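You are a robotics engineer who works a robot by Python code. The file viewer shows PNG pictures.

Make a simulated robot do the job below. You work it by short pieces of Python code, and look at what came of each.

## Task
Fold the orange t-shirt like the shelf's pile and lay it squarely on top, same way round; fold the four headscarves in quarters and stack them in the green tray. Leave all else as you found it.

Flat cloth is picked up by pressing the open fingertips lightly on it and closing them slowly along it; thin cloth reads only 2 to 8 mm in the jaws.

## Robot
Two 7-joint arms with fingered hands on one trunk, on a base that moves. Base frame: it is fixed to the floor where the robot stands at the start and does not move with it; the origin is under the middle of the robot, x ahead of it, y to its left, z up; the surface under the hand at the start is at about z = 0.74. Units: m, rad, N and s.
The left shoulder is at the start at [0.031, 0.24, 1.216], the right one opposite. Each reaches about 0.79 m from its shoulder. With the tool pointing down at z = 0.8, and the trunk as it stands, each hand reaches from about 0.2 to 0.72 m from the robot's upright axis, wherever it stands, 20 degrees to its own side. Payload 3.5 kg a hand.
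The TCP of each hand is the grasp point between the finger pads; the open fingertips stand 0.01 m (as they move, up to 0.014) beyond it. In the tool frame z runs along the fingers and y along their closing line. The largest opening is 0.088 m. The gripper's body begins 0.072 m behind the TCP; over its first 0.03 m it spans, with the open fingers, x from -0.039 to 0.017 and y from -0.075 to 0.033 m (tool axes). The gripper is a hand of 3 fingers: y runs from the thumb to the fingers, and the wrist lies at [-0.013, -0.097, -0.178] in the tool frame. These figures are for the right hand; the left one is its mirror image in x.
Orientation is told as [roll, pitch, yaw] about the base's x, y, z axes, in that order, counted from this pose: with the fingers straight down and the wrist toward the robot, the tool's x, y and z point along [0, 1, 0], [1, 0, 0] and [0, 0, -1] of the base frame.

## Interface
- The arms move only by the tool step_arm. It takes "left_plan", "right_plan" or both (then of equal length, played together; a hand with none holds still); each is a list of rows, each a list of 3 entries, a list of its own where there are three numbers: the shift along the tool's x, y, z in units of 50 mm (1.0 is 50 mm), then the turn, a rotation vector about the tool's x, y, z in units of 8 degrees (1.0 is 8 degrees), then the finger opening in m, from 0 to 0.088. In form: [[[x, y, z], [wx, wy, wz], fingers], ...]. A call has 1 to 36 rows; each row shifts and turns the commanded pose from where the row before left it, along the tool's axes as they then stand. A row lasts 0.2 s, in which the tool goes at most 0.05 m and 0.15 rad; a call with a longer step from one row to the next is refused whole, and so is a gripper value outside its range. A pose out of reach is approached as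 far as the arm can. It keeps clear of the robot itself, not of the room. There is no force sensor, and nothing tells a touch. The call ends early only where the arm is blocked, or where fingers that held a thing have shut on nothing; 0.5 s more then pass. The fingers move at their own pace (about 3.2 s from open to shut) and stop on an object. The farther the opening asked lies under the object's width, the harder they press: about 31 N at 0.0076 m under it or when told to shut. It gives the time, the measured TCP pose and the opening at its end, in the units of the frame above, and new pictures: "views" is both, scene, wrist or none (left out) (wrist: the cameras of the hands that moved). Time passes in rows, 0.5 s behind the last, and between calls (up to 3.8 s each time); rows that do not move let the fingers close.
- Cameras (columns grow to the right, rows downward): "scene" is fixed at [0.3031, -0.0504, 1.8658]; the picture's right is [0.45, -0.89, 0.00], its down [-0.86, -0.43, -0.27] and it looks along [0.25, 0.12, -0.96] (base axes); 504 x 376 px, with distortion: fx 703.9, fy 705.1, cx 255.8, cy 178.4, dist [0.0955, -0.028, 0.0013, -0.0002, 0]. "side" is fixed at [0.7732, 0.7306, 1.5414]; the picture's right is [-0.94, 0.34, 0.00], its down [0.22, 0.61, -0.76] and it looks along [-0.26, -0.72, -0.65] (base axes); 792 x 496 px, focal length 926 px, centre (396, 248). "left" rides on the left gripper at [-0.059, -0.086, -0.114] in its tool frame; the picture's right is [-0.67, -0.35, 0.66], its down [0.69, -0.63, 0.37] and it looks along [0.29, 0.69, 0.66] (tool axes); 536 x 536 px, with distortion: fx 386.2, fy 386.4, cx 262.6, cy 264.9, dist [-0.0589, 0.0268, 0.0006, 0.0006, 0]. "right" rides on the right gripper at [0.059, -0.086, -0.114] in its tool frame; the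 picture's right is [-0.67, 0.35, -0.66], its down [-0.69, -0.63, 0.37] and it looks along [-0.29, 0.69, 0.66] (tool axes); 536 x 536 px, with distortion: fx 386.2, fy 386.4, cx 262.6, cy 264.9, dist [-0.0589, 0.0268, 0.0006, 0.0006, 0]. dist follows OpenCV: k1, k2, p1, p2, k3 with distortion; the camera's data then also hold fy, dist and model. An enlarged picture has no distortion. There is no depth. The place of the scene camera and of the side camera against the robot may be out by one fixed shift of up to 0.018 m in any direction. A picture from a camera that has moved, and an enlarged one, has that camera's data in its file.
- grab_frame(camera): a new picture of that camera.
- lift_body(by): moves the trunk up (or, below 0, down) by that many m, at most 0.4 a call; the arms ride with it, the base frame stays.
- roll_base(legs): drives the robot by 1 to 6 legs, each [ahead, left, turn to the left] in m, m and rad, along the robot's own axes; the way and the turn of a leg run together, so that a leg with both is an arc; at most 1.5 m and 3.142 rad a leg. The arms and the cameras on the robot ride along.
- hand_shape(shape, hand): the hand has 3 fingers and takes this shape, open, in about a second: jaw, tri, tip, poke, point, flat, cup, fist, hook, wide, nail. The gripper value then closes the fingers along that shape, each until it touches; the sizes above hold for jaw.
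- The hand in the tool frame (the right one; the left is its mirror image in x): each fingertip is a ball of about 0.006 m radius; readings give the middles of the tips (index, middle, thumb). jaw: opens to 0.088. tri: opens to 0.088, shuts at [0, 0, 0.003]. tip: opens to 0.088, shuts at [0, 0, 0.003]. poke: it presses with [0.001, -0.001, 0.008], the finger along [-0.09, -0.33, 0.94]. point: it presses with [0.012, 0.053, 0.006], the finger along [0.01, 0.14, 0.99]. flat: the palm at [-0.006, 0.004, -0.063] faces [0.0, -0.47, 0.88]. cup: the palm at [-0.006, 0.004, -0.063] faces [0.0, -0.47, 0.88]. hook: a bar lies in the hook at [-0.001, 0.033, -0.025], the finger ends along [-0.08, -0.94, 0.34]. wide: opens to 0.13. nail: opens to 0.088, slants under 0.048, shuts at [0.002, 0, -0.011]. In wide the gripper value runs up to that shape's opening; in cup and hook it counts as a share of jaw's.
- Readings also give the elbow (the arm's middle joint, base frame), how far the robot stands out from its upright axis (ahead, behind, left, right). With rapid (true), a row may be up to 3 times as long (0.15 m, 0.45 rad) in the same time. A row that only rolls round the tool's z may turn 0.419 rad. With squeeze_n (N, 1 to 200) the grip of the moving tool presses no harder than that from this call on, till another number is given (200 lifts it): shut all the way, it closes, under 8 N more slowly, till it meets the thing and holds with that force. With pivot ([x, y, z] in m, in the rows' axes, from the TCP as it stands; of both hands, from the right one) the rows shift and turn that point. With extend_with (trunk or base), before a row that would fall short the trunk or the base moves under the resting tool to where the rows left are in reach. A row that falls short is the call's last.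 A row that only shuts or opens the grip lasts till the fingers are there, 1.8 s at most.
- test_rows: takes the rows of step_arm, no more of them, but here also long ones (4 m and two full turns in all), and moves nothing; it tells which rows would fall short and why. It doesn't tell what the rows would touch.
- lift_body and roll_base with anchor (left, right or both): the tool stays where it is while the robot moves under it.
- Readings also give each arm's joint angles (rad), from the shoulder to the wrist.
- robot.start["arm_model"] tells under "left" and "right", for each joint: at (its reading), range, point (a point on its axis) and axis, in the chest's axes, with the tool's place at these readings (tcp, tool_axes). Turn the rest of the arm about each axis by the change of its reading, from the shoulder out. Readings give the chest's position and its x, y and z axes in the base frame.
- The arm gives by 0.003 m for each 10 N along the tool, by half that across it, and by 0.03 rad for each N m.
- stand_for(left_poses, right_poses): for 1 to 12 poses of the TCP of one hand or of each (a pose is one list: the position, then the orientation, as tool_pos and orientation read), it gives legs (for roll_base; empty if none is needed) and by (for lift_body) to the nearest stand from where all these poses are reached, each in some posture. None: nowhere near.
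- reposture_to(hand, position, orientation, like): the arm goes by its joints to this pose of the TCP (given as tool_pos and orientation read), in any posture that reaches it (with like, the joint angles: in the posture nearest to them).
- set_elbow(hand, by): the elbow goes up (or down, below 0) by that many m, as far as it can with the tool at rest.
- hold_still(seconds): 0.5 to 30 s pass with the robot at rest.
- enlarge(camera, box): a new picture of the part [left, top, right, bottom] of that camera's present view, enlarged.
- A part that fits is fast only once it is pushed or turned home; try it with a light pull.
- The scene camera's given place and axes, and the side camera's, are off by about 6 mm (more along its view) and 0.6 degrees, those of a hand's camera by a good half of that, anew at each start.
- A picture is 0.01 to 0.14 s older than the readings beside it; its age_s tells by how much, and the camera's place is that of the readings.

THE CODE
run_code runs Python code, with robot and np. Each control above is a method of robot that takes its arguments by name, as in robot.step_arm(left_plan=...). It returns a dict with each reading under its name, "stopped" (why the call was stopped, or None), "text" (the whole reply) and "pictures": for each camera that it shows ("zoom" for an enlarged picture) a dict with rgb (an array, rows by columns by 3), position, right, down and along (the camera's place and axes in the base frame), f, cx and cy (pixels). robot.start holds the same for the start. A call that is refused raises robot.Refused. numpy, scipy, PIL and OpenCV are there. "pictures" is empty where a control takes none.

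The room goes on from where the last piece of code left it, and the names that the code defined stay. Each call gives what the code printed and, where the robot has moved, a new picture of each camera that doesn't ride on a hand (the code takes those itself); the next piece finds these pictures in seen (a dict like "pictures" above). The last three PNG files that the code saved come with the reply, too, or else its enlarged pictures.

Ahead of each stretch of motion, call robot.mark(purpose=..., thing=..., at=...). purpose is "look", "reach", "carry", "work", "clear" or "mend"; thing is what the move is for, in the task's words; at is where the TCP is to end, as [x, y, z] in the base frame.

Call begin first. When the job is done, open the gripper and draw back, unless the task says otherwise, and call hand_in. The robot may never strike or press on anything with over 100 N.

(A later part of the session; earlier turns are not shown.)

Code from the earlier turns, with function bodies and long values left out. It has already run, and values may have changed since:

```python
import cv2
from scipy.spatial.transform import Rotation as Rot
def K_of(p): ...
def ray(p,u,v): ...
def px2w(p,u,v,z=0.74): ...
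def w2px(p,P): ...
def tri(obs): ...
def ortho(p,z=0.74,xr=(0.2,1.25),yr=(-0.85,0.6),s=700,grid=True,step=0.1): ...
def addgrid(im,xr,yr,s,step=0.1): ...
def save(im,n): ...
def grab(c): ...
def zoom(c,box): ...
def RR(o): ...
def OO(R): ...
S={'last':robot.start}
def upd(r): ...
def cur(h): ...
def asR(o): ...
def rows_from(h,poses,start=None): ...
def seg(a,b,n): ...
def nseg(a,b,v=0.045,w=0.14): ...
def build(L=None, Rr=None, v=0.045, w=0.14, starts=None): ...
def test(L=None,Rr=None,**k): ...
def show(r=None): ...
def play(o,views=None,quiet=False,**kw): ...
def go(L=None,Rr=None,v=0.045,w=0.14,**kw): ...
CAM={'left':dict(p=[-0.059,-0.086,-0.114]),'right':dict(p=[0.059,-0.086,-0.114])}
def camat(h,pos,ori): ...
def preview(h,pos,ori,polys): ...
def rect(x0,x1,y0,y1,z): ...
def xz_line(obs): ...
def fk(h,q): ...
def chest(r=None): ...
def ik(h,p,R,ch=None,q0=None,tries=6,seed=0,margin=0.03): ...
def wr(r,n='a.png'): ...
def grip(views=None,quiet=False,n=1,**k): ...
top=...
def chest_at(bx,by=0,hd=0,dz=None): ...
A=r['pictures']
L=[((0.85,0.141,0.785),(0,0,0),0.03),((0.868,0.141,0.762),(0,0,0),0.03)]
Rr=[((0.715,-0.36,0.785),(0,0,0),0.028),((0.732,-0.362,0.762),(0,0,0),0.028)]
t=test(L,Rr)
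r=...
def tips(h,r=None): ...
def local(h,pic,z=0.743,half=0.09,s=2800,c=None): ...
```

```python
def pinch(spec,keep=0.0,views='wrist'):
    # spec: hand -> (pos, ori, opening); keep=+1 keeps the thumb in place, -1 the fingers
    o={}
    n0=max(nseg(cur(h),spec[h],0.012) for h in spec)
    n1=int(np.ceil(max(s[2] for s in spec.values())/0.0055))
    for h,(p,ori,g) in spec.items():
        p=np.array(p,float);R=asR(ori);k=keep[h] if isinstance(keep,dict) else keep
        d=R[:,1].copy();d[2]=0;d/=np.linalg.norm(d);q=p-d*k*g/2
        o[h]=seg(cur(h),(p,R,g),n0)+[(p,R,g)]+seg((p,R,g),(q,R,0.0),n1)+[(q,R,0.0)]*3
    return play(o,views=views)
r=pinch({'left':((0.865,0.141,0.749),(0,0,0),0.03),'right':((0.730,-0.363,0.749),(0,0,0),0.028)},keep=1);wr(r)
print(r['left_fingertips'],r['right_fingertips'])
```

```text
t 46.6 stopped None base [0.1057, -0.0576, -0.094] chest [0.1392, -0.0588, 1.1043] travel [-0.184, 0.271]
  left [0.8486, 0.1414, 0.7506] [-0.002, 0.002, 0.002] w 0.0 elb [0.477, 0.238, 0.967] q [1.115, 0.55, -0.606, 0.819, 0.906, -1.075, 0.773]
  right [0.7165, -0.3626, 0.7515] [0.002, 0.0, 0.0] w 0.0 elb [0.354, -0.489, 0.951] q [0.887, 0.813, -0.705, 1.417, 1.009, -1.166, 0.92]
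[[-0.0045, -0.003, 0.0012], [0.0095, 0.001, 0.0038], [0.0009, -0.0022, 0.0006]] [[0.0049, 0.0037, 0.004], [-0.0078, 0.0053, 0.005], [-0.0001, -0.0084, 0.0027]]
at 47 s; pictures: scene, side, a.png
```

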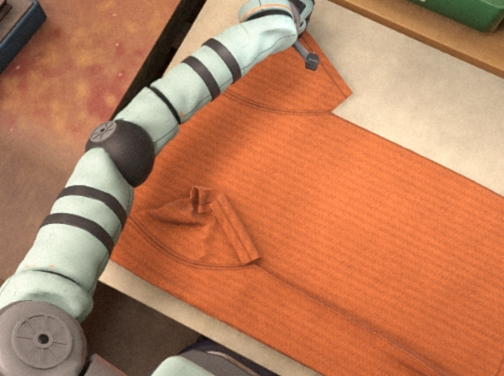

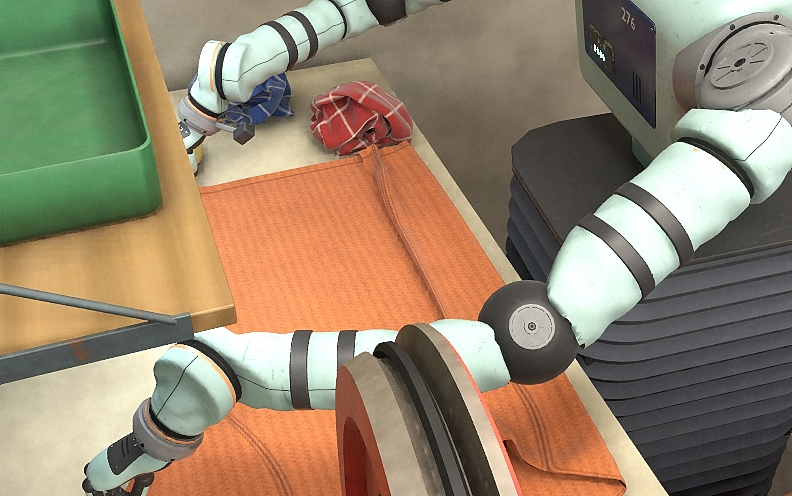

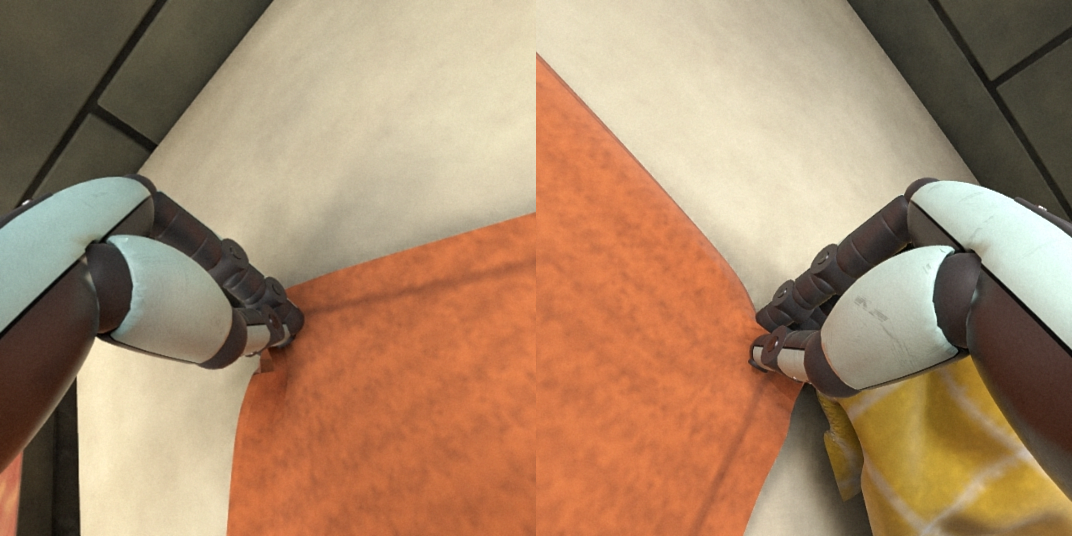

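```python
robot.mark(purpose='work',thing="the orange t-shirt: fold the far side over",at=[0.42,0.141,0.77])
L=[((0.83,0.141,0.795),(0,0,0),0)]
Rr=[((0.706,-0.363,0.775),(0,0,0),0)]
r=go(L,Rr,v=0.016,views='wrist');wr(r);print(r['left_fingertips'],r['right_fingertips'])
```

```text
t 48.7 stopped None base [0.1057, -0.0576, -0.094] chest [0.1407, -0.0593, 1.1043] travel [-0.184, 0.271]
  left [0.8319, 0.1391, 0.7932] [0.002, -0.002, -0.004] w 0.0 elb [0.468, 0.269, 0.97] q [1.073, 0.649, -0.593, 1.089, 0.967, -1.272, 0.923]
  right [0.7054, -0.3643, 0.7714] [0.0, 0.002, 0.0] w 0.0 elb [0.346, -0.501, 0.959] q [0.873, 0.864, -0.684, 1.52, 1.045, -1.236, 0.974]
[[-0.0045, -0.003, 0.0012], [0.0095, 0.001, 0.0038], [0.0015, 0.0005, 0.001]] [[0.0049, 0.0037, 0.004], [-0.0087, 0.0039, 0.005], [-0.0001, -0.0084, 0.0027]]
at 49 s; pictures: scene, side, a.png
```

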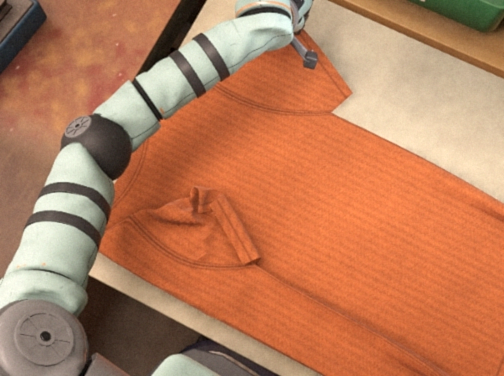

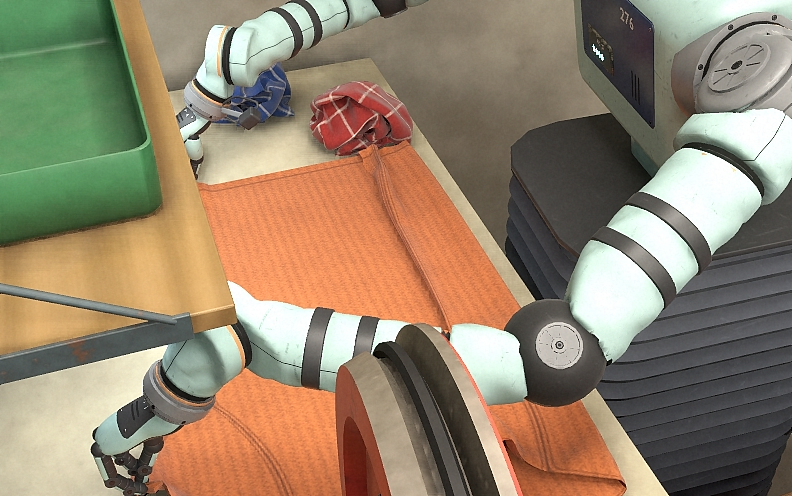

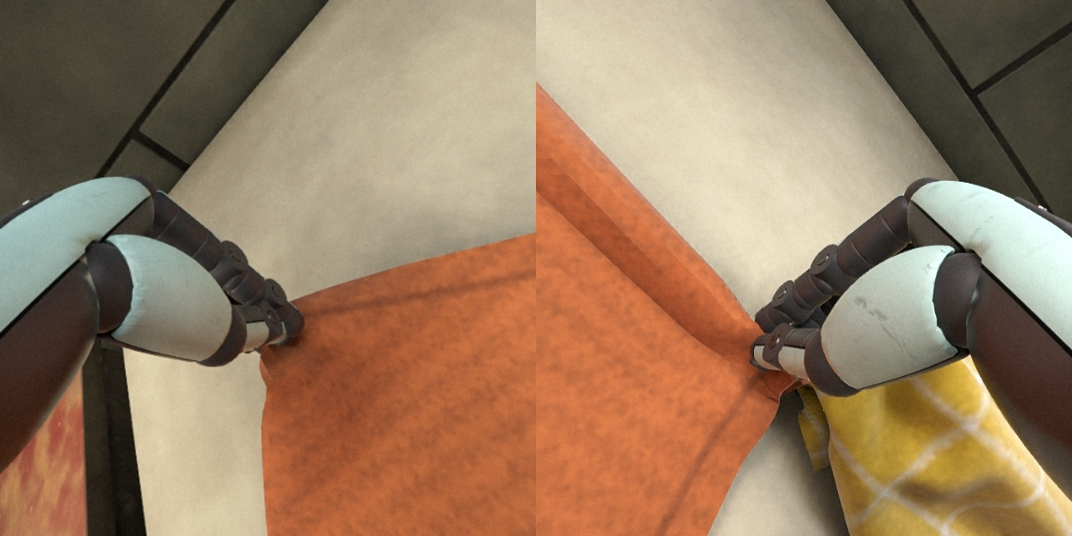

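```python
robot.mark(purpose='mend',thing="the orange t-shirt's far sleeve: pinch again",at=[0.842,0.141,0.749])
o={'left':seg(cur('left'),((0.842,0.141,0.765),(0,0,0),0.04),6)}
r=play(o,views='wrist')
save(np.hstack([r['pictures']['left']['rgb'][:503],local('left',r['pictures']['left'])]),'a.png')
```

```text
t 50.9 stopped None base [0.1057, -0.0576, -0.094] chest [0.1407, -0.0592, 1.1043] travel [-0.184, 0.271]
  left [0.8411, 0.1427, 0.7652] [0.003, -0.002, -0.004] w 0.0382 elb [0.471, 0.255, 0.966] q [1.086, 0.604, -0.611, 0.953, 0.927, -1.152, 0.841]
  right [0.7054, -0.3641, 0.7714] [0.0, 0.002, 0.0] w 0.0 elb [0.346, -0.501, 0.959] q [0.873, 0.864, -0.684, 1.52, 1.045, -1.236, 0.974]
at 51 s; pictures: scene, side, a.png
```

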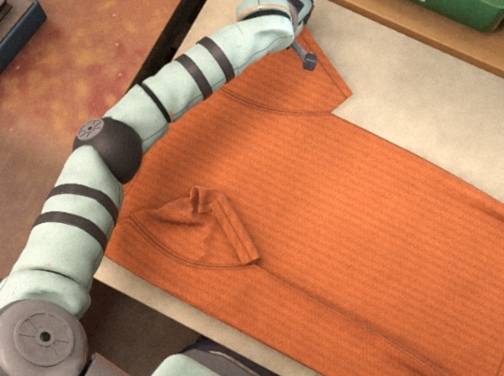

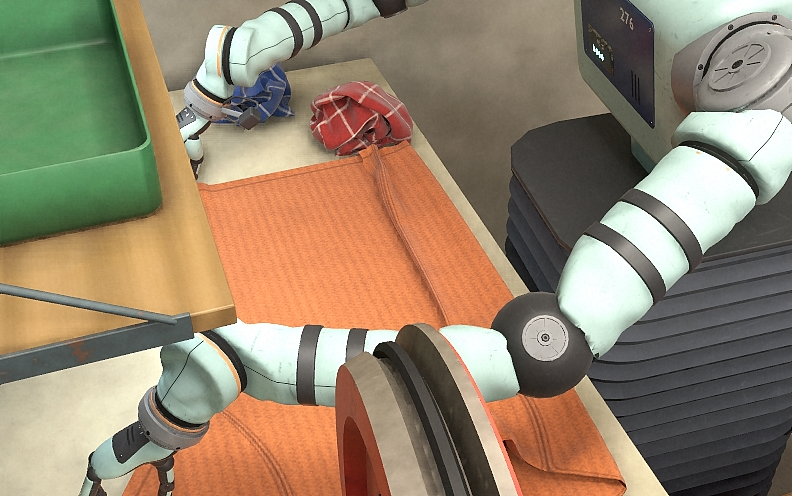

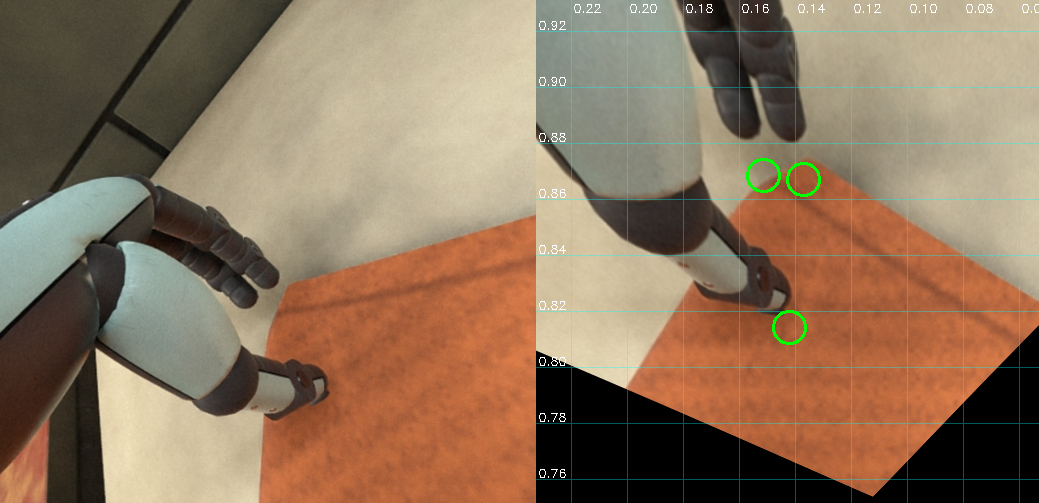

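```python
r=pinch({'left':((0.837,0.132,0.7485),(0,0,0),0.04)},keep=1);print(r['left_fingertips']);i1=r['pictures']['left']['rgb']
robot.mark(purpose='work',thing="the orange t-shirt: fold the far side over",at=[0.45,0.135,0.77])
r=go([((0.80,0.133,0.795),(0,0,0),0)],v=0.016,views='wrist');print(r['left_fingertips'])
save(np.hstack([i1,r['pictures']['left']['rgb']]),'a.png')
```

```text
t 53.9 stopped None base [0.1057, -0.0576, -0.094] chest [0.1398, -0.0594, 1.1043] travel [-0.184, 0.271]
  left [0.8175, 0.131, 0.7512] [0.004, -0.003, 0.005] w 0.0 elb [0.457, 0.265, 0.948] q [1.007, 0.611, -0.614, 1.091, 0.874, -1.201, 0.956]
  right [0.7052, -0.3642, 0.7717] [0.002, 0.0, 0.0] w 0.0 elb [0.346, -0.501, 0.959] q [0.873, 0.864, -0.684, 1.518, 1.045, -1.236, 0.972]
[[-0.0052, 0.0018, 0.0043], [0.0087, 0.0012, 0.0041], [0.0009, -0.009, 0.0031]]
t 55.5 stopped None base [0.1057, -0.0576, -0.094] chest [0.1405, -0.0591, 1.1043] travel [-0.184, 0.271]
  left [0.7995, 0.1348, 0.7926] [-0.007, 0.002, -0.002] w 0.0 elb [0.449, 0.29, 0.953] q [0.974, 0.689, -0.562, 1.299, 0.963, -1.377, 1.038]
  right [0.7054, -0.3641, 0.7715] [0.0, 0.002, 0.0] w 0.0 elb [0.346, -0.501, 0.959] q [0.873, 0.864, -0.684, 1.518, 1.045, -1.236, 0.974]
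[[-0.0052, 0.0018, 0.0043], [0.0099, 0.0007, 0.0042], [0.0009, -0.009, 0.0031]]
at 56 s; pictures: scene, side, a.png
```

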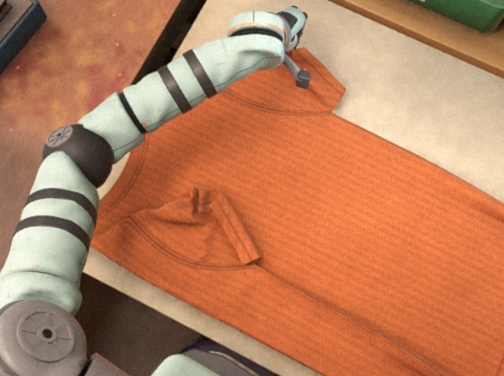

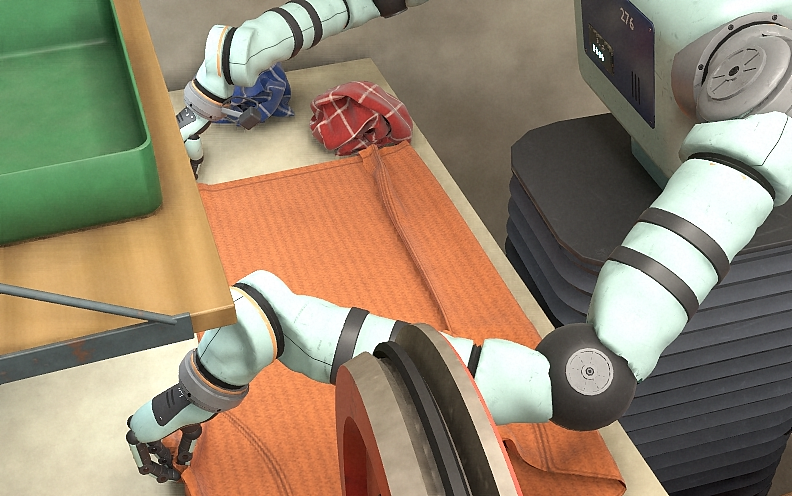

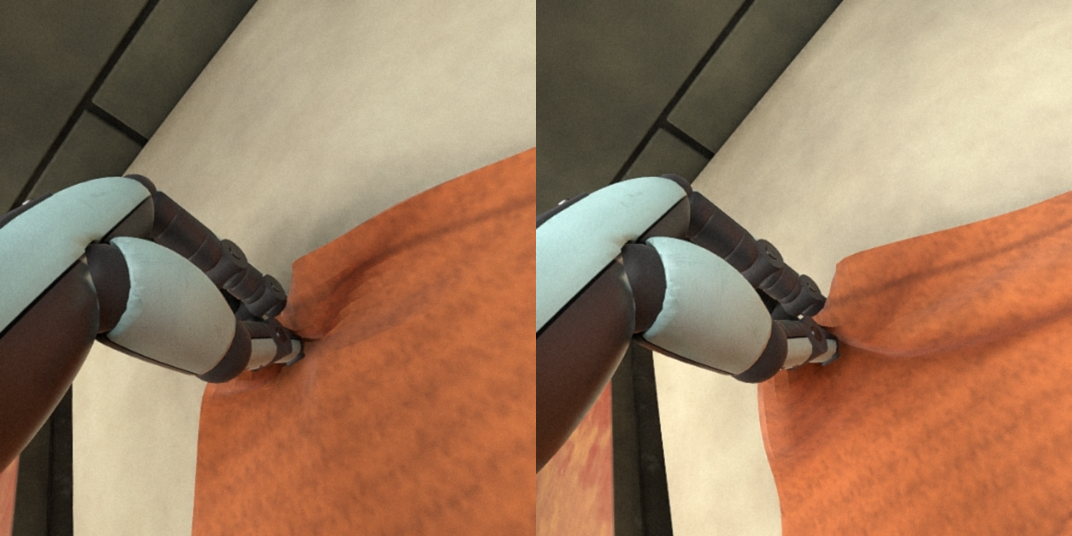

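```python
def segdist(a,b,c,d):
    P=np.linspace(a,b,12);Q=np.linspace(c,d,12);return np.linalg.norm(P[:,None]-Q[None],axis=2).min()
def armcaps(h,pts,p,R):
    R=asR(R);p=np.array(p);cam=p+R@CAM[h]['p']
    return [(pts[1],pts[3],0.05),(pts[3],pts[5],0.042),(pts[5],pts[6],0.045),(pts[6],p+R@np.array([0,-0.02,-0.08]),0.04),(p+R@np.array([0,0,-0.07]),p,0.025),(cam,cam,0.025)]
def evalpath(L,Rr,ch,verbose=False):
    q={h:np.array(S['last'][h+'_joint angles']) for h in ('left','right')};out=[]
    for l,rr in zip(L,Rr):
        res={}
        for h,w in (('left',l),('right',rr)):
            e,q[h],pts=ik(h,w[0],w[1],ch,q[h],tries=3);res[h]=(e,armcaps(h,pts,w[0],w[1]),pts)
        dm=min(segdist(a,b,c,d)-r1-r2 for a,b,r1 in res['left'][1] for c,d,r2 in res['right'][1])
        out.append((round(res['left'][0],3),round(res['right'][0],3),round(dm,3)))
        if verbose: print(out[-1],res['left'][2][3].round(2),res['right'][2][3].round(2),q['left'].round(2),q['right'].round(2))
    return out
def halfpath(yl=-0.7,yr=0.7,roll=-0.6):
    ys=[-0.365,-0.25,-0.04,0.17,0.285];zs=[0.75,0.92,1.0,0.92,0.775];ts=[0,0.1,0.4,0.8,1]
    f=lambda yaw,t:Rot.from_euler('x',roll*t).as_matrix()@RR((0,0,yaw))
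    return [((0.615,y,z),f(yl,t)) for y,z,t in zip(ys,zs,ts)],[((0.375,y,z),f(yr,t)) for y,z,t in zip(ys,zs,ts)]
for dz in (-0.11,):
  for b in [(-0.05,-0.05,0),(-0.05,-0.15,0),(0.0,-0.2,0),(-0.03,-0.1,-0.3),(-0.05,0.1,0),(-0.03,0.15,-0.2)]:
    print(b,evalpath(*halfpath(),chest_at(*b,dz=dz)))
```

```text
(-0.05, -0.05, 0) [(np.float64(0.131), np.float64(0.0), np.float64(0.092)), (np.float64(0.036), np.float64(0.0), np.float64(0.092)), (np.float64(0.0), np.float64(0.0), np.float64(0.092)), (np.float64(0.0), np.float64(0.0), np.float64(0.067)), (np.float64(0.028), np.float64(0.127), np.float64(0.023))]
(-0.05, -0.15, 0) [(np.float64(0.068), np.float64(0.0), np.float64(0.092)), (np.float64(0.0), np.float64(0.0), np.float64(0.092)), (np.float64(0.0), np.float64(0.0), np.float64(0.092)), (np.float64(0.0), np.float64(0.047), np.float64(-0.009)), (np.float64(0.075), np.float64(0.19), np.float64(0.021))]
(0.0, -0.2, 0) [(np.float64(0.002), np.float64(0.0), np.float64(0.092)), (np.float64(0.0), np.float64(0.0), np.float64(0.092)), (np.float64(0.0), np.float64(0.0), np.float64(0.085)), (np.float64(0.0), np.float64(0.08), np.float64(-0.04)), (np.float64(0.054), np.float64(0.259), np.float64(0.03))]
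(-0.03, -0.1, -0.3) [(np.float64(0.017), np.float64(0.0), np.float64(0.092)), (np.float64(0.066), np.float64(0.0), np.float64(0.092)), (np.float64(0.115), np.float64(0.0), np.float64(0.039)), (np.float64(0.076), np.float64(0.095), np.float64(-0.028)), (np.float64(0.001), np.float64(0.284), np.float64(-0.015))]
(-0.05, 0.1, 0) [(np.float64(0.211), np.float64(0.0), np.float64(0.092)), (np.float64(0.147), np.float64(0.0), np.float64(0.092)), (np.float64(0.0), np.float64(0.0), np.float64(0.092)), (np.float64(0.0), np.float64(0.219), np.float64(0.092)), (np.float64(0.0), np.float64(0.333), np.float64(0.078))]
(-0.03, 0.15, -0.2) [(np.float64(0.207), np.float64(0.0), np.float64(0.092)), (np.float64(0.098), np.float64(0.0), np.float64(0.092)), (np.float64(0.0), np.float64(0.0), np.float64(0.092)), (np.float64(0.0), np.float64(0.0), np.float64(0.092)), (np.float64(0.0), np.float64(0.0), np.float64(0.092))]
at 56 s; pictures: none, as the robot has not moved
```

```python
def fl(x): return [tuple(float(v) for v in t) for t in x]
Lf=[((0.63,0.135,0.91),(0,-0.2,0)),((0.52,0.135,0.87),(0,-0.4,0)),((0.45,0.135,0.775),(0,-0.45,0)),((0.39,0.135,0.775),(0,-0.1,0))]
Rf=[((0.63,-0.363,0.815),(0,-0.2,0)),((0.58,-0.363,0.8),(0,-0.4,0)),((0.553,-0.363,0.77),(0,-0.5,0)),((0.50,-0.363,0.77),(0,-0.1,0))]
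Lh,Rh=halfpath(yl=-0.7,yr=0.2,roll=-0.4)
for b in [(0.05,-0.08,-0.3),(0.02,-0.09,-0.3),(0.0,-0.09,-0.3),(0.02,-0.1,-0.2)]:
    ch=chest_at(*b,dz=-0.11);print(b)
    evalpath(Lf,Rf,ch,True);evalpath(Lh[:3],Rh[:3],ch,True)
for b in [(-0.03,0.14,-0.1),(-0.03,0.14,0.0)]:
    ch=chest_at(*b,dz=-0.11);print(b);evalpath(Lh[2:],Rh[2:],ch,True)
```

```text
(0.05, -0.08, -0.3)
(np.float64(0.0), np.float64(0.0), np.float64(0.341)) [0.34 0.38 1.02] [ 0.25 -0.51  0.95] [ 0.32  1.3  -0.09  2.23  1.1  -1.59  1.55] [ 1.    0.63 -0.77  1.55  0.82 -1.19  1.02]
(np.float64(0.02), np.float64(0.0), np.float64(0.341)) [0.36 0.35 1.2 ] [ 0.18 -0.53  0.91] [-1.12  2.15  0.6   2.48  0.35 -1.44  2.68] [ 0.75  0.71 -0.75  1.82  0.44 -1.05  1.16]
(np.float64(0.007), np.float64(0.0), np.float64(0.343)) [0.01 0.24 0.87] [ 0.14 -0.53  0.88] [-0.58  0.2  -0.01  2.48 -0.04 -0.79  0.73] [ 0.59  0.7  -0.74  1.86  0.15 -0.9   1.21]
(np.float64(0.053), np.float64(0.0), np.float64(0.346)) [0.03 0.31 0.91] [ 0.16 -0.55  0.92] [-0.61  0.48 -0.    2.48  0.32 -1.03  0.91] [ 0.71  0.81 -0.77  1.99  0.79 -1.36  1.21]
(np.float64(0.0), np.float64(0.0), np.float64(0.093)) [ 0.42 -0.04  0.97] [ 0.07 -0.59  0.94] [ 1.29  0.01 -0.89  0.77  0.8  -1.1   0.91] [ 0.45  1.04 -0.75  2.3   0.83 -1.26  1.06]
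(np.float64(0.0), np.float64(0.012), np.float64(0.093)) [0.48 0.08 0.98] [ 0.24 -0.48  0.91] [ 1.21  0.42 -0.63  1.6   1.2  -1.79  1.17] [ 0.9   0.47 -0.6   2.48  1.9  -2.83  2.08]
(np.float64(0.0), np.float64(0.0), np.float64(0.055)) [0.44 0.26 0.99] [ 0.37 -0.31  1.12] [ 0.9   0.95 -0.18  2.03  1.69 -1.84  1.06] [ 1.81  0.09 -1.04  2.01  2.15 -2.68  2.66]
(0.02, -0.09, -0.3)
(np.float64(0.0), np.float64(0.0), np.float64(0.341)) [0.32 0.36 1.02] [ 0.24 -0.5   0.95] [ 0.38  1.29 -0.11  2.11  1.1  -1.52  1.45] [ 1.07  0.55 -0.78  1.4   0.81 -1.14  0.97]
(np.float64(0.011), np.float64(0.0), np.float64(0.341)) [0.22 0.4  0.99] [ 0.18 -0.53  0.91] [-0.15  1.2  -0.    2.48  0.53 -1.39  1.65] [ 0.83  0.64 -0.77  1.7   0.44 -1.03  1.14]
(np.float64(0.0), np.float64(0.0), np.float64(0.343)) [0.12 0.38 0.94] [ 0.14 -0.52  0.88] [-0.4   0.95 -0.27  2.46 -0.17 -1.21  1.72] [ 0.67  0.64 -0.76  1.75  0.16 -0.89  1.2 ]
(np.float64(0.031), np.float64(0.0), np.float64(0.346)) [0.38 0.28 1.2 ] [ 0.16 -0.55  0.92] [-1.12  2.43  0.24  2.48  0.21 -1.25  2.97] [ 0.79  0.74 -0.8   1.88  0.8  -1.35  1.19]
(np.float64(0.0), np.float64(0.0), np.float64(0.093)) [ 0.39 -0.06  0.98] [ 0.07 -0.59  0.93] [ 1.35 -0.   -0.85  0.61  0.84 -1.    0.76] [ 0.54  0.97 -0.78  2.21  0.87 -1.3   1.06]
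(np.float64(0.0), np.float64(0.0), np.float64(0.093)) [0.45 0.08 0.99] [ 0.23 -0.53  0.98] [ 1.23  0.45 -0.62  1.51  1.21 -1.71  1.06] [ 1.11  0.68 -0.82  2.43  1.57 -2.27  1.87]
(np.float64(0.0), np.float64(0.0), np.float64(0.062)) [0.42 0.26 1.  ] [ 0.34 -0.32  1.12] [ 0.93  0.98 -0.2   1.91  1.69 -1.75  0.94] [ 1.83  0.09 -1.06  1.9   1.97 -2.5   2.43]
(0.0, -0.09, -0.3)
(np.float64(0.0), np.float64(0.0), np.float64(0.341)) [0.31 0.36 1.01] [ 0.24 -0.49  0.96] [ 0.44  1.26 -0.15  2.03  1.1  -1.5   1.4 ] [ 1.12  0.51 -0.79  1.28  0.82 -1.09  0.91]
(np.float64(0.0), np.float64(0.0), np.float64(0.341)) [0.21 0.39 0.99] [ 0.17 -0.52  0.92] [-0.08  1.21 -0.03  2.46  0.55 -1.43  1.67] [ 0.88  0.61 -0.78  1.61  0.45 -0.99  1.11]
(np.float64(0.0), np.float64(0.0), np.float64(0.343)) [0.12 0.38 0.94] [ 0.13 -0.52  0.89] [-0.33  0.98 -0.27  2.42 -0.11 -1.22  1.73] [ 0.72  0.6  -0.76  1.67  0.17 -0.86  1.18]
(np.float64(0.017), np.float64(0.0), np.float64(0.346)) [0.36 0.28 1.2 ] [ 0.15 -0.54  0.92] [-1.12  2.45  0.28  2.48  0.28 -1.3   2.97] [ 0.84  0.71 -0.81  1.79  0.81 -1.32  1.16]
(np.float64(0.0), np.float64(0.0), np.float64(0.093)) [ 0.36 -0.1   1.02] [ 0.06 -0.58  0.93] [ 1.49 -0.13 -0.8   0.19  0.95 -0.79  0.48] [ 0.59  0.93 -0.79  2.15  0.89 -1.3   1.04]
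(np.float64(0.0), np.float64(0.0), np.float64(0.093)) [0.43 0.06 0.98] [ 0.22 -0.53  0.98] [ 1.23  0.39 -0.54  1.41  1.17 -1.7   0.96] [ 1.13  0.67 -0.81  2.36  1.53 -2.2   1.79]
(np.float64(0.0), np.float64(0.0), np.float64(0.068)) [0.4  0.23 0.99] [ 0.32 -0.32  1.11] [ 0.94  0.87 -0.14  1.82  1.66 -1.84  0.88] [ 1.8   0.08 -1.04  1.84  1.91 -2.48  2.33]
(0.02, -0.1, -0.2)
(np.float64(0.0), np.float64(0.0), np.float64(0.341)) [0.31 0.35 0.99] [ 0.25 -0.52  0.95] [ 0.57  1.16 -0.25  2.04  1.09 -1.56  1.37] [ 0.98  0.67 -0.74  1.53  0.8  -1.2   1.07]
(np.float64(0.0), np.float64(0.0), np.float64(0.341)) [0.21 0.39 0.97] [ 0.19 -0.54  0.91] [ 0.06  1.16 -0.15  2.47  0.56 -1.46  1.61] [ 0.74  0.74 -0.72  1.81  0.42 -1.09  1.23]
(np.float64(0.0), np.float64(0.0), np.float64(0.343)) [0.12 0.38 0.93] [ 0.15 -0.54  0.89] [-0.24  0.98 -0.35  2.43 -0.1  -1.21  1.67] [ 0.58  0.72 -0.71  1.85  0.13 -0.95  1.3 ]
(np.float64(0.027), np.float64(0.0), np.float64(0.346)) [0.05 0.3  0.87] [ 0.17 -0.56  0.92] [-0.32  0.57 -0.    2.48  0.59 -1.43  0.99] [ 0.69  0.82 -0.73  1.97  0.78 -1.39  1.27]
(np.float64(0.003), np.float64(0.0), np.float64(0.093)) [ 0.36 -0.09  1.02] [ 0.09 -0.61  0.94] [ 1.53 -0.21 -1.12  0.2   1.21 -0.76  0.51] [ 0.43  1.05 -0.73  2.29  0.81 -1.3   1.16]
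(np.float64(0.0), np.float64(0.004), np.float64(0.093)) [0.45 0.09 1.04] [ 0.25 -0.49  0.91] [ 1.45  0.5  -0.94  1.41  1.32 -1.44  1.06] [ 0.89  0.51 -0.59  2.48  1.86 -2.83  2.14]
(np.float64(0.0), np.float64(0.0), np.float64(0.076)) [0.4  0.29 1.07] [ 0.36 -0.31  1.11] [ 1.2   1.14 -0.64  1.83  1.71 -1.37  0.84] [ 1.77  0.12 -1.03  1.94  2.13 -2.72  2.65]
(-0.03, 0.14, -0.1)
(np.float64(0.0), np.float64(0.0), np.float64(0.093)) [0.37 0.26 1.07] [ 0.25 -0.32  1.1 ] [ 1.62  0.14 -0.57  0.86  1.24 -1.42  0.67] [ 1.37  1.05 -0.75  2.41  1.94 -2.26  1.95]
(np.float64(0.0), np.float64(0.0), np.float64(0.093)) [0.33 0.45 0.96] [ 0.34 -0.09  1.1 ] [ 1.05  0.58 -0.38  1.46  1.45 -1.37  0.48] [ 1.71  0.28 -1.28  1.91  1.86 -2.43  2.4 ]
(np.float64(0.0), np.float64(0.0), np.float64(0.052)) [0.27 0.49 0.9 ] [0.27 0.04 0.99] [ 0.74  0.61 -0.23  1.23  1.64 -1.12 -0.16] [ 1.44 -0.25 -1.39  1.19  1.27 -2.16  2.02]
(-0.03, 0.14, 0.0)
(np.float64(0.0), np.float64(0.001), np.float64(0.093)) [0.33 0.24 1.11] [ 0.28 -0.29  1.03] [ 1.78 -0.03 -0.56  0.54  1.27 -1.27  0.47] [ 1.12  0.96 -0.42  2.48  2.33 -2.83  2.33]
(np.float64(0.0), np.float64(0.0), np.float64(0.093)) [0.32 0.44 0.97] [ 0.36 -0.08  1.06] [ 1.15  0.46 -0.43  1.32  1.44 -1.34  0.4 ] [ 1.56  0.34 -1.17  2.    2.1  -2.83  2.71]
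(np.float64(0.0), np.float64(0.0), np.float64(0.046)) [0.27 0.48 0.91] [0.28 0.04 0.95] [ 0.88  0.5  -0.3   1.09  1.64 -1.13 -0.22] [ 1.26 -0.17 -1.25  1.3   1.19 -2.38  2.08]
at 56 s; pictures: none, as the robot has not moved
```

```python
L=[((0.76,0.134,0.86),(0,0,0),0),((0.70,0.134,0.905),(0,-0.1,0),0)]
Rr=[((0.68,-0.363,0.80),(0,0,0),0),((0.64,-0.363,0.815),(0,-0.15,0),0)]
def legto(x,y,hd):
    b=S['last']['robot x, y, heading'];d=np.array([x-b[0],y-b[1]]);dh=hd-b[2]
    a=b[2]+dh/2;k=1 if abs(dh)<1e-3 else (dh/2)/np.sin(dh/2)
    return [float(k*(d[0]*np.cos(a)+d[1]*np.sin(a))),float(k*(-d[0]*np.sin(a)+d[1]*np.cos(a))),float(dh)]
t=test(L,Rr)
if 'every row is in reach' in t['text']:
    r=go(L,Rr,v=0.03)
    if not r['stopped']:
        r=upd(robot.roll_base(legs=[legto(-0.04,-0.058,-0.094)],anchor='right'));show(r)
        save(np.hstack([grab('left')['rgb'],grab('right')['rgb']]),'a.png');top()
```

```text
every row is in reach
left fingertips at the last pose, as now bent (base frame): [[0.703, 0.128, 0.901], [0.702, 0.143, 0.901], [0.692, 0.134, 0.901]]
right fingertips at the last pose, as now bent (base frame): [[0.643, -0.358, 0.811], [0.644, -0.372, 0.81], [0.631, -0.363, 0.81]]
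t 58.1 stopped None base [0.1057, -0.0576, -0.094] chest [0.1402, -0.0591, 1.1045] travel [-0.184, 0.271]
  left [0.7007, 0.1327, 0.9044] [0.004, -0.1, 0.0] w 0.0 elb [0.416, 0.357, 0.975] q [0.864, 0.923, -0.459, 1.97, 1.182, -1.834, 1.475]
  right [0.64, -0.3627, 0.8148] [0.002, -0.15, -0.002] w 0.0 elb [0.283, -0.546, 0.966] q [0.658, 1.044, -0.579, 1.962, 0.901, -1.274, 1.21]
t 61.9 stopped None base [-0.045, -0.0539, -0.087] chest [-0.0104, -0.0592, 1.1045] travel [-0.184, 0.271]
  left [0.5506, 0.1309, 0.9048] [0.004, -0.099, -0.004] w 0.0 elb [0.267, 0.356, 0.975] q [0.864, 0.923, -0.459, 1.972, 1.182, -1.836, 1.475]
  right [0.6341, -0.3636, 0.815] [-0.002, -0.157, -0.005] w 0.0 elb [0.236, -0.4699, 0.973] q [1.028, 0.759, -0.668, 1.271, 0.951, -1.073, 0.838]
at 62 s; pictures: scene, side, a.png, c.png
```

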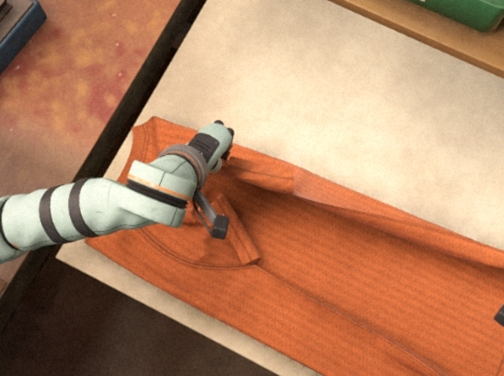

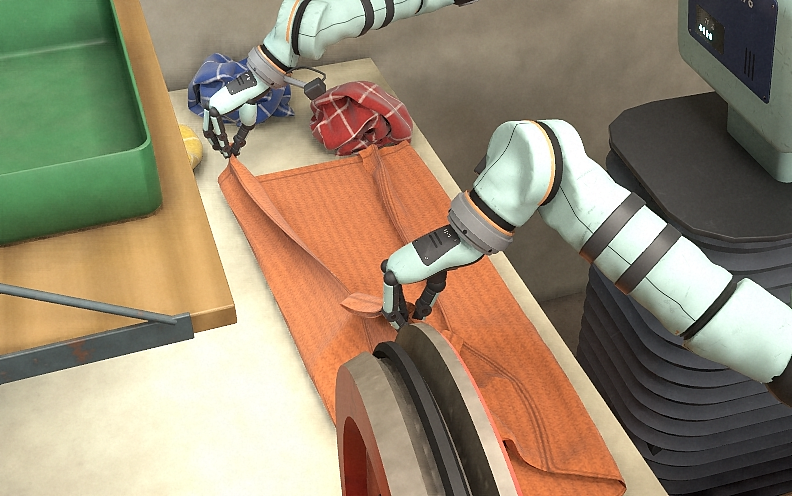

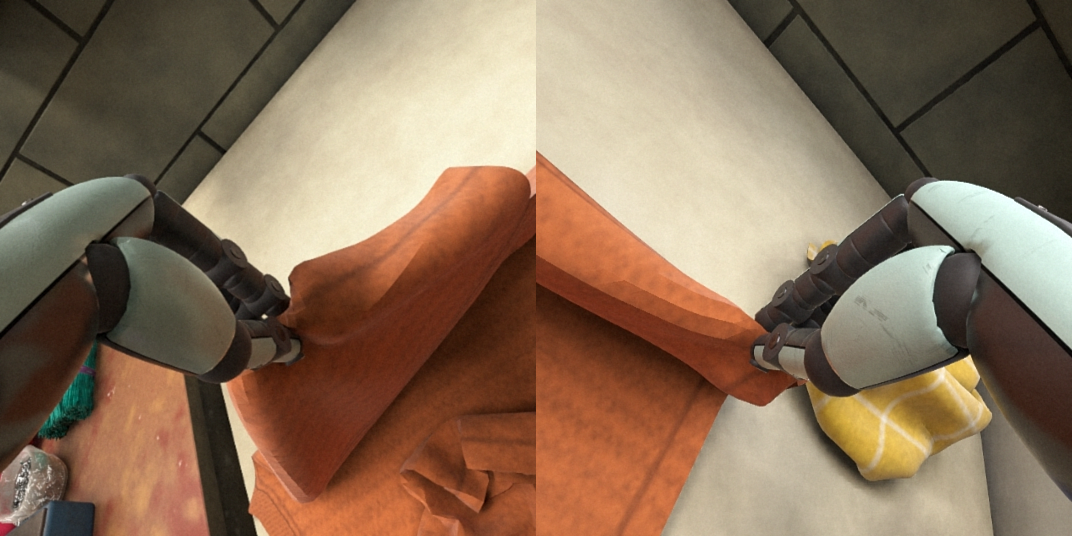

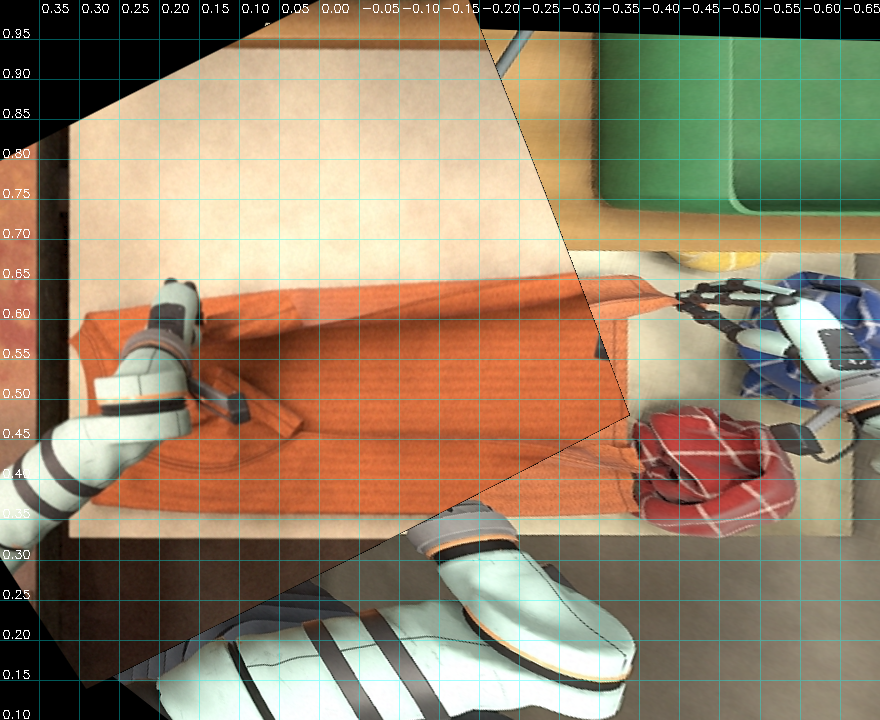

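```python
L=[((0.505,0.136,0.85),(0,-0.3,0),0),((0.468,0.138,0.778),(0,-0.5,0),0)]
Rr=[((0.585,-0.363,0.80),(0,-0.35,0),0),((0.556,-0.363,0.768),(0,-0.52,0),0)]
t=test(L,Rr)
if 'every row is in reach' in t['text']:
    r=go(L,Rr,v=0.025,views='wrist');wr(r);top()
```

```text
every row is in reach
left fingertips at the last pose, as now bent (base frame): [[0.472, 0.133, 0.775], [0.471, 0.148, 0.775], [0.462, 0.138, 0.771]]
right fingertips at the last pose, as now bent (base frame): [[0.56, -0.358, 0.766], [0.563, -0.372, 0.766], [0.55, -0.363, 0.761]]
t 64.1 stopped None base [-0.0448, -0.0539, -0.087] chest [-0.0115, -0.0593, 1.1047] travel [-0.184, 0.271]
  left [0.4677, 0.1369, 0.7782] [-0.005, -0.496, 0.0] w 0.0 elb [0.132, 0.387, 0.896] q [0.295, 0.887, -0.634, 2.19, 0.045, -1.307, 1.644]
  right [0.5559, -0.3632, 0.7677] [0.005, -0.52, 0.0] w 0.0 elb [0.119, -0.494, 0.89] q [0.527, 0.754, -0.503, 1.672, 0.187, -0.742, 1.11]
at 66 s; pictures: scene, side, a.png, c.png
```

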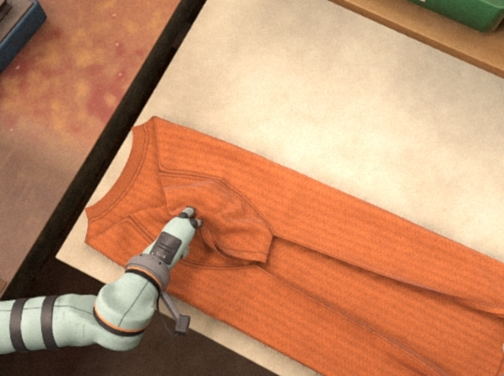

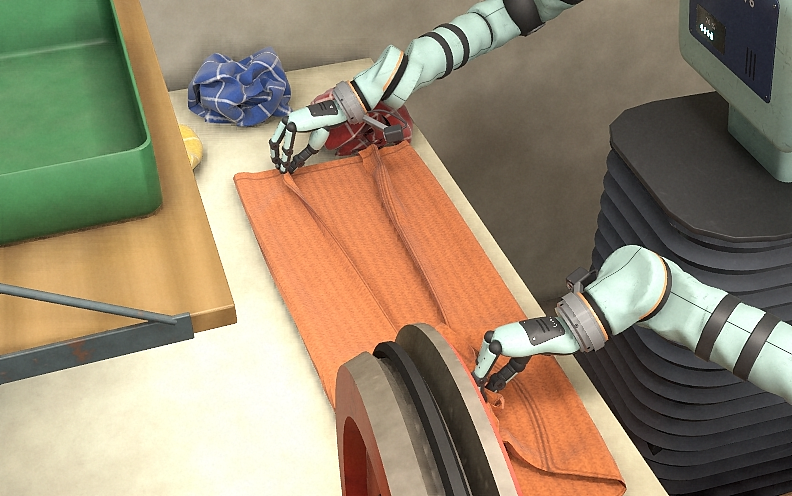

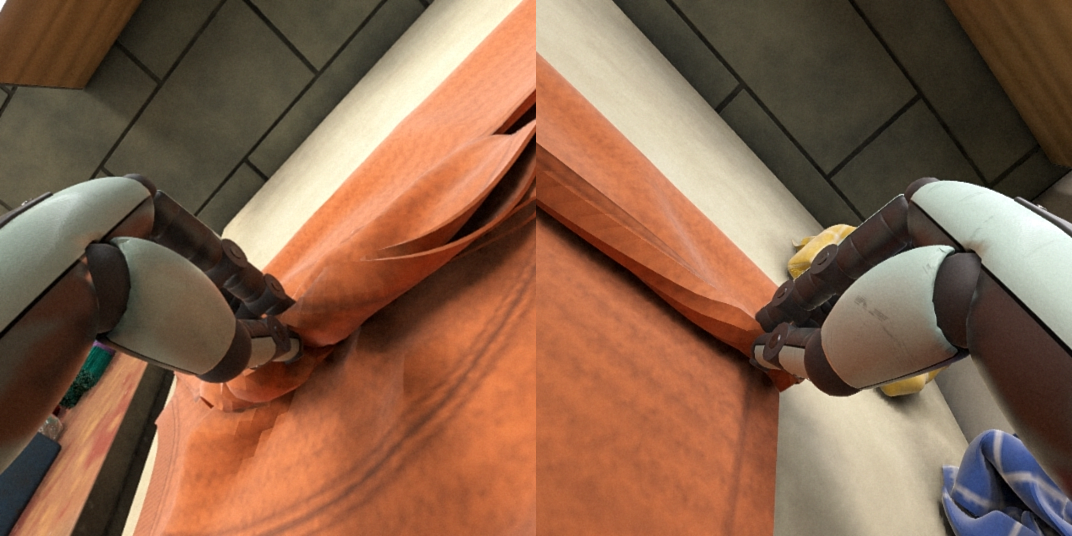

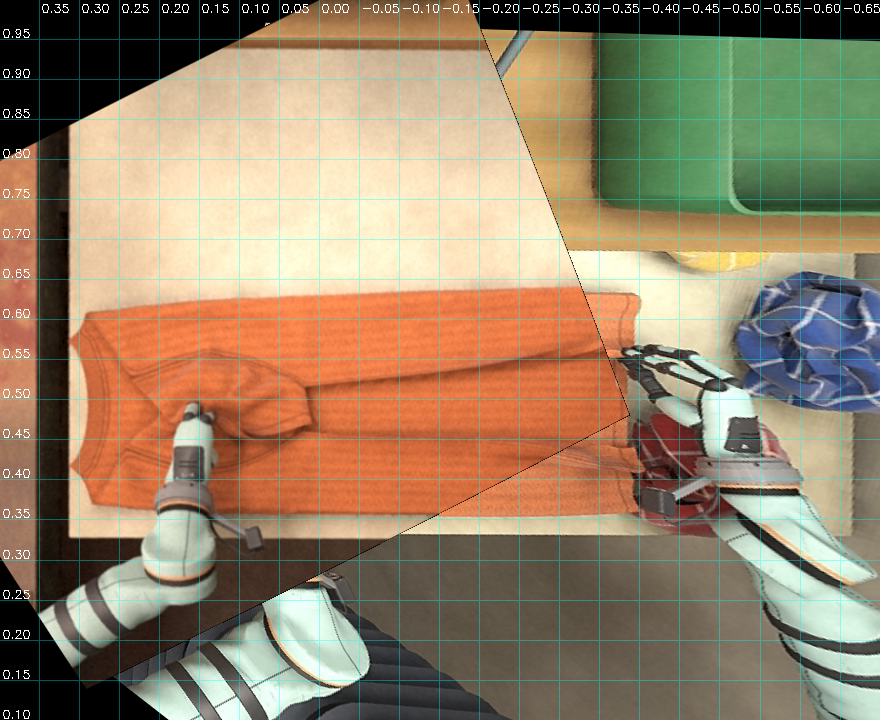

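```python
robot.mark(purpose='clear',thing="the orange t-shirt's far flap",at=[0.42,0.138,0.80])
a={'left':((0.458,0.138,0.781),(0,-0.35,0),0.03),'right':((0.546,-0.363,0.771),(0,-0.35,0),0.03)}
o={h:seg(cur(h),a[h],5) for h in a}
o2=build([((0.405,0.138,0.774),(0,-0.05,0),0.035),((0.39,0.12,0.82),(0,0,0),0.035)],[((0.495,-0.363,0.765),(0,-0.05,0),0.035),((0.475,-0.36,0.81),(0,0,0),0.035)],v=0.018,starts={h:(np.array(a[h][0]),RR(a[h][1]),a[h][2]) for h in a})
o={h:o[h]+o2[h] for h in o}
t=robot.test_rows(**{h+'_plan':rows_from(h,o[h]) for h in o});print(t['text'])
if 'every row is in reach' in t['text']:
    r=play(o,views='wrist');wr(r);top()
```

```text
every row is in reach
left fingertips at the last pose, as now bent (base frame): [[0.394, 0.114, 0.815], [0.392, 0.13, 0.815], [0.383, 0.121, 0.816]]
right fingertips at the last pose, as now bent (base frame): [[0.478, -0.355, 0.806], [0.48, -0.369, 0.805], [0.467, -0.36, 0.807]]
t 70.0 stopped None base [-0.0448, -0.0539, -0.087] chest [-0.0111, -0.0595, 1.1047] travel [-0.184, 0.271]
  left [0.3911, 0.1202, 0.8183] [0.005, -0.004, 0.005] w 0.0355 elb [0.174, 0.379, 0.908] q [0.443, 0.881, -0.49, 2.428, 1.059, -2.058, 1.763]
  right [0.4749, -0.36, 0.8096] [-0.005, -0.002, 0.0] w 0.0343 elb [0.145, -0.543, 0.97] q [0.714, 1.03, -0.593, 1.934, 1.096, -1.429, 1.201]
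at 70 s; pictures: scene, side, a.png, c.png
```

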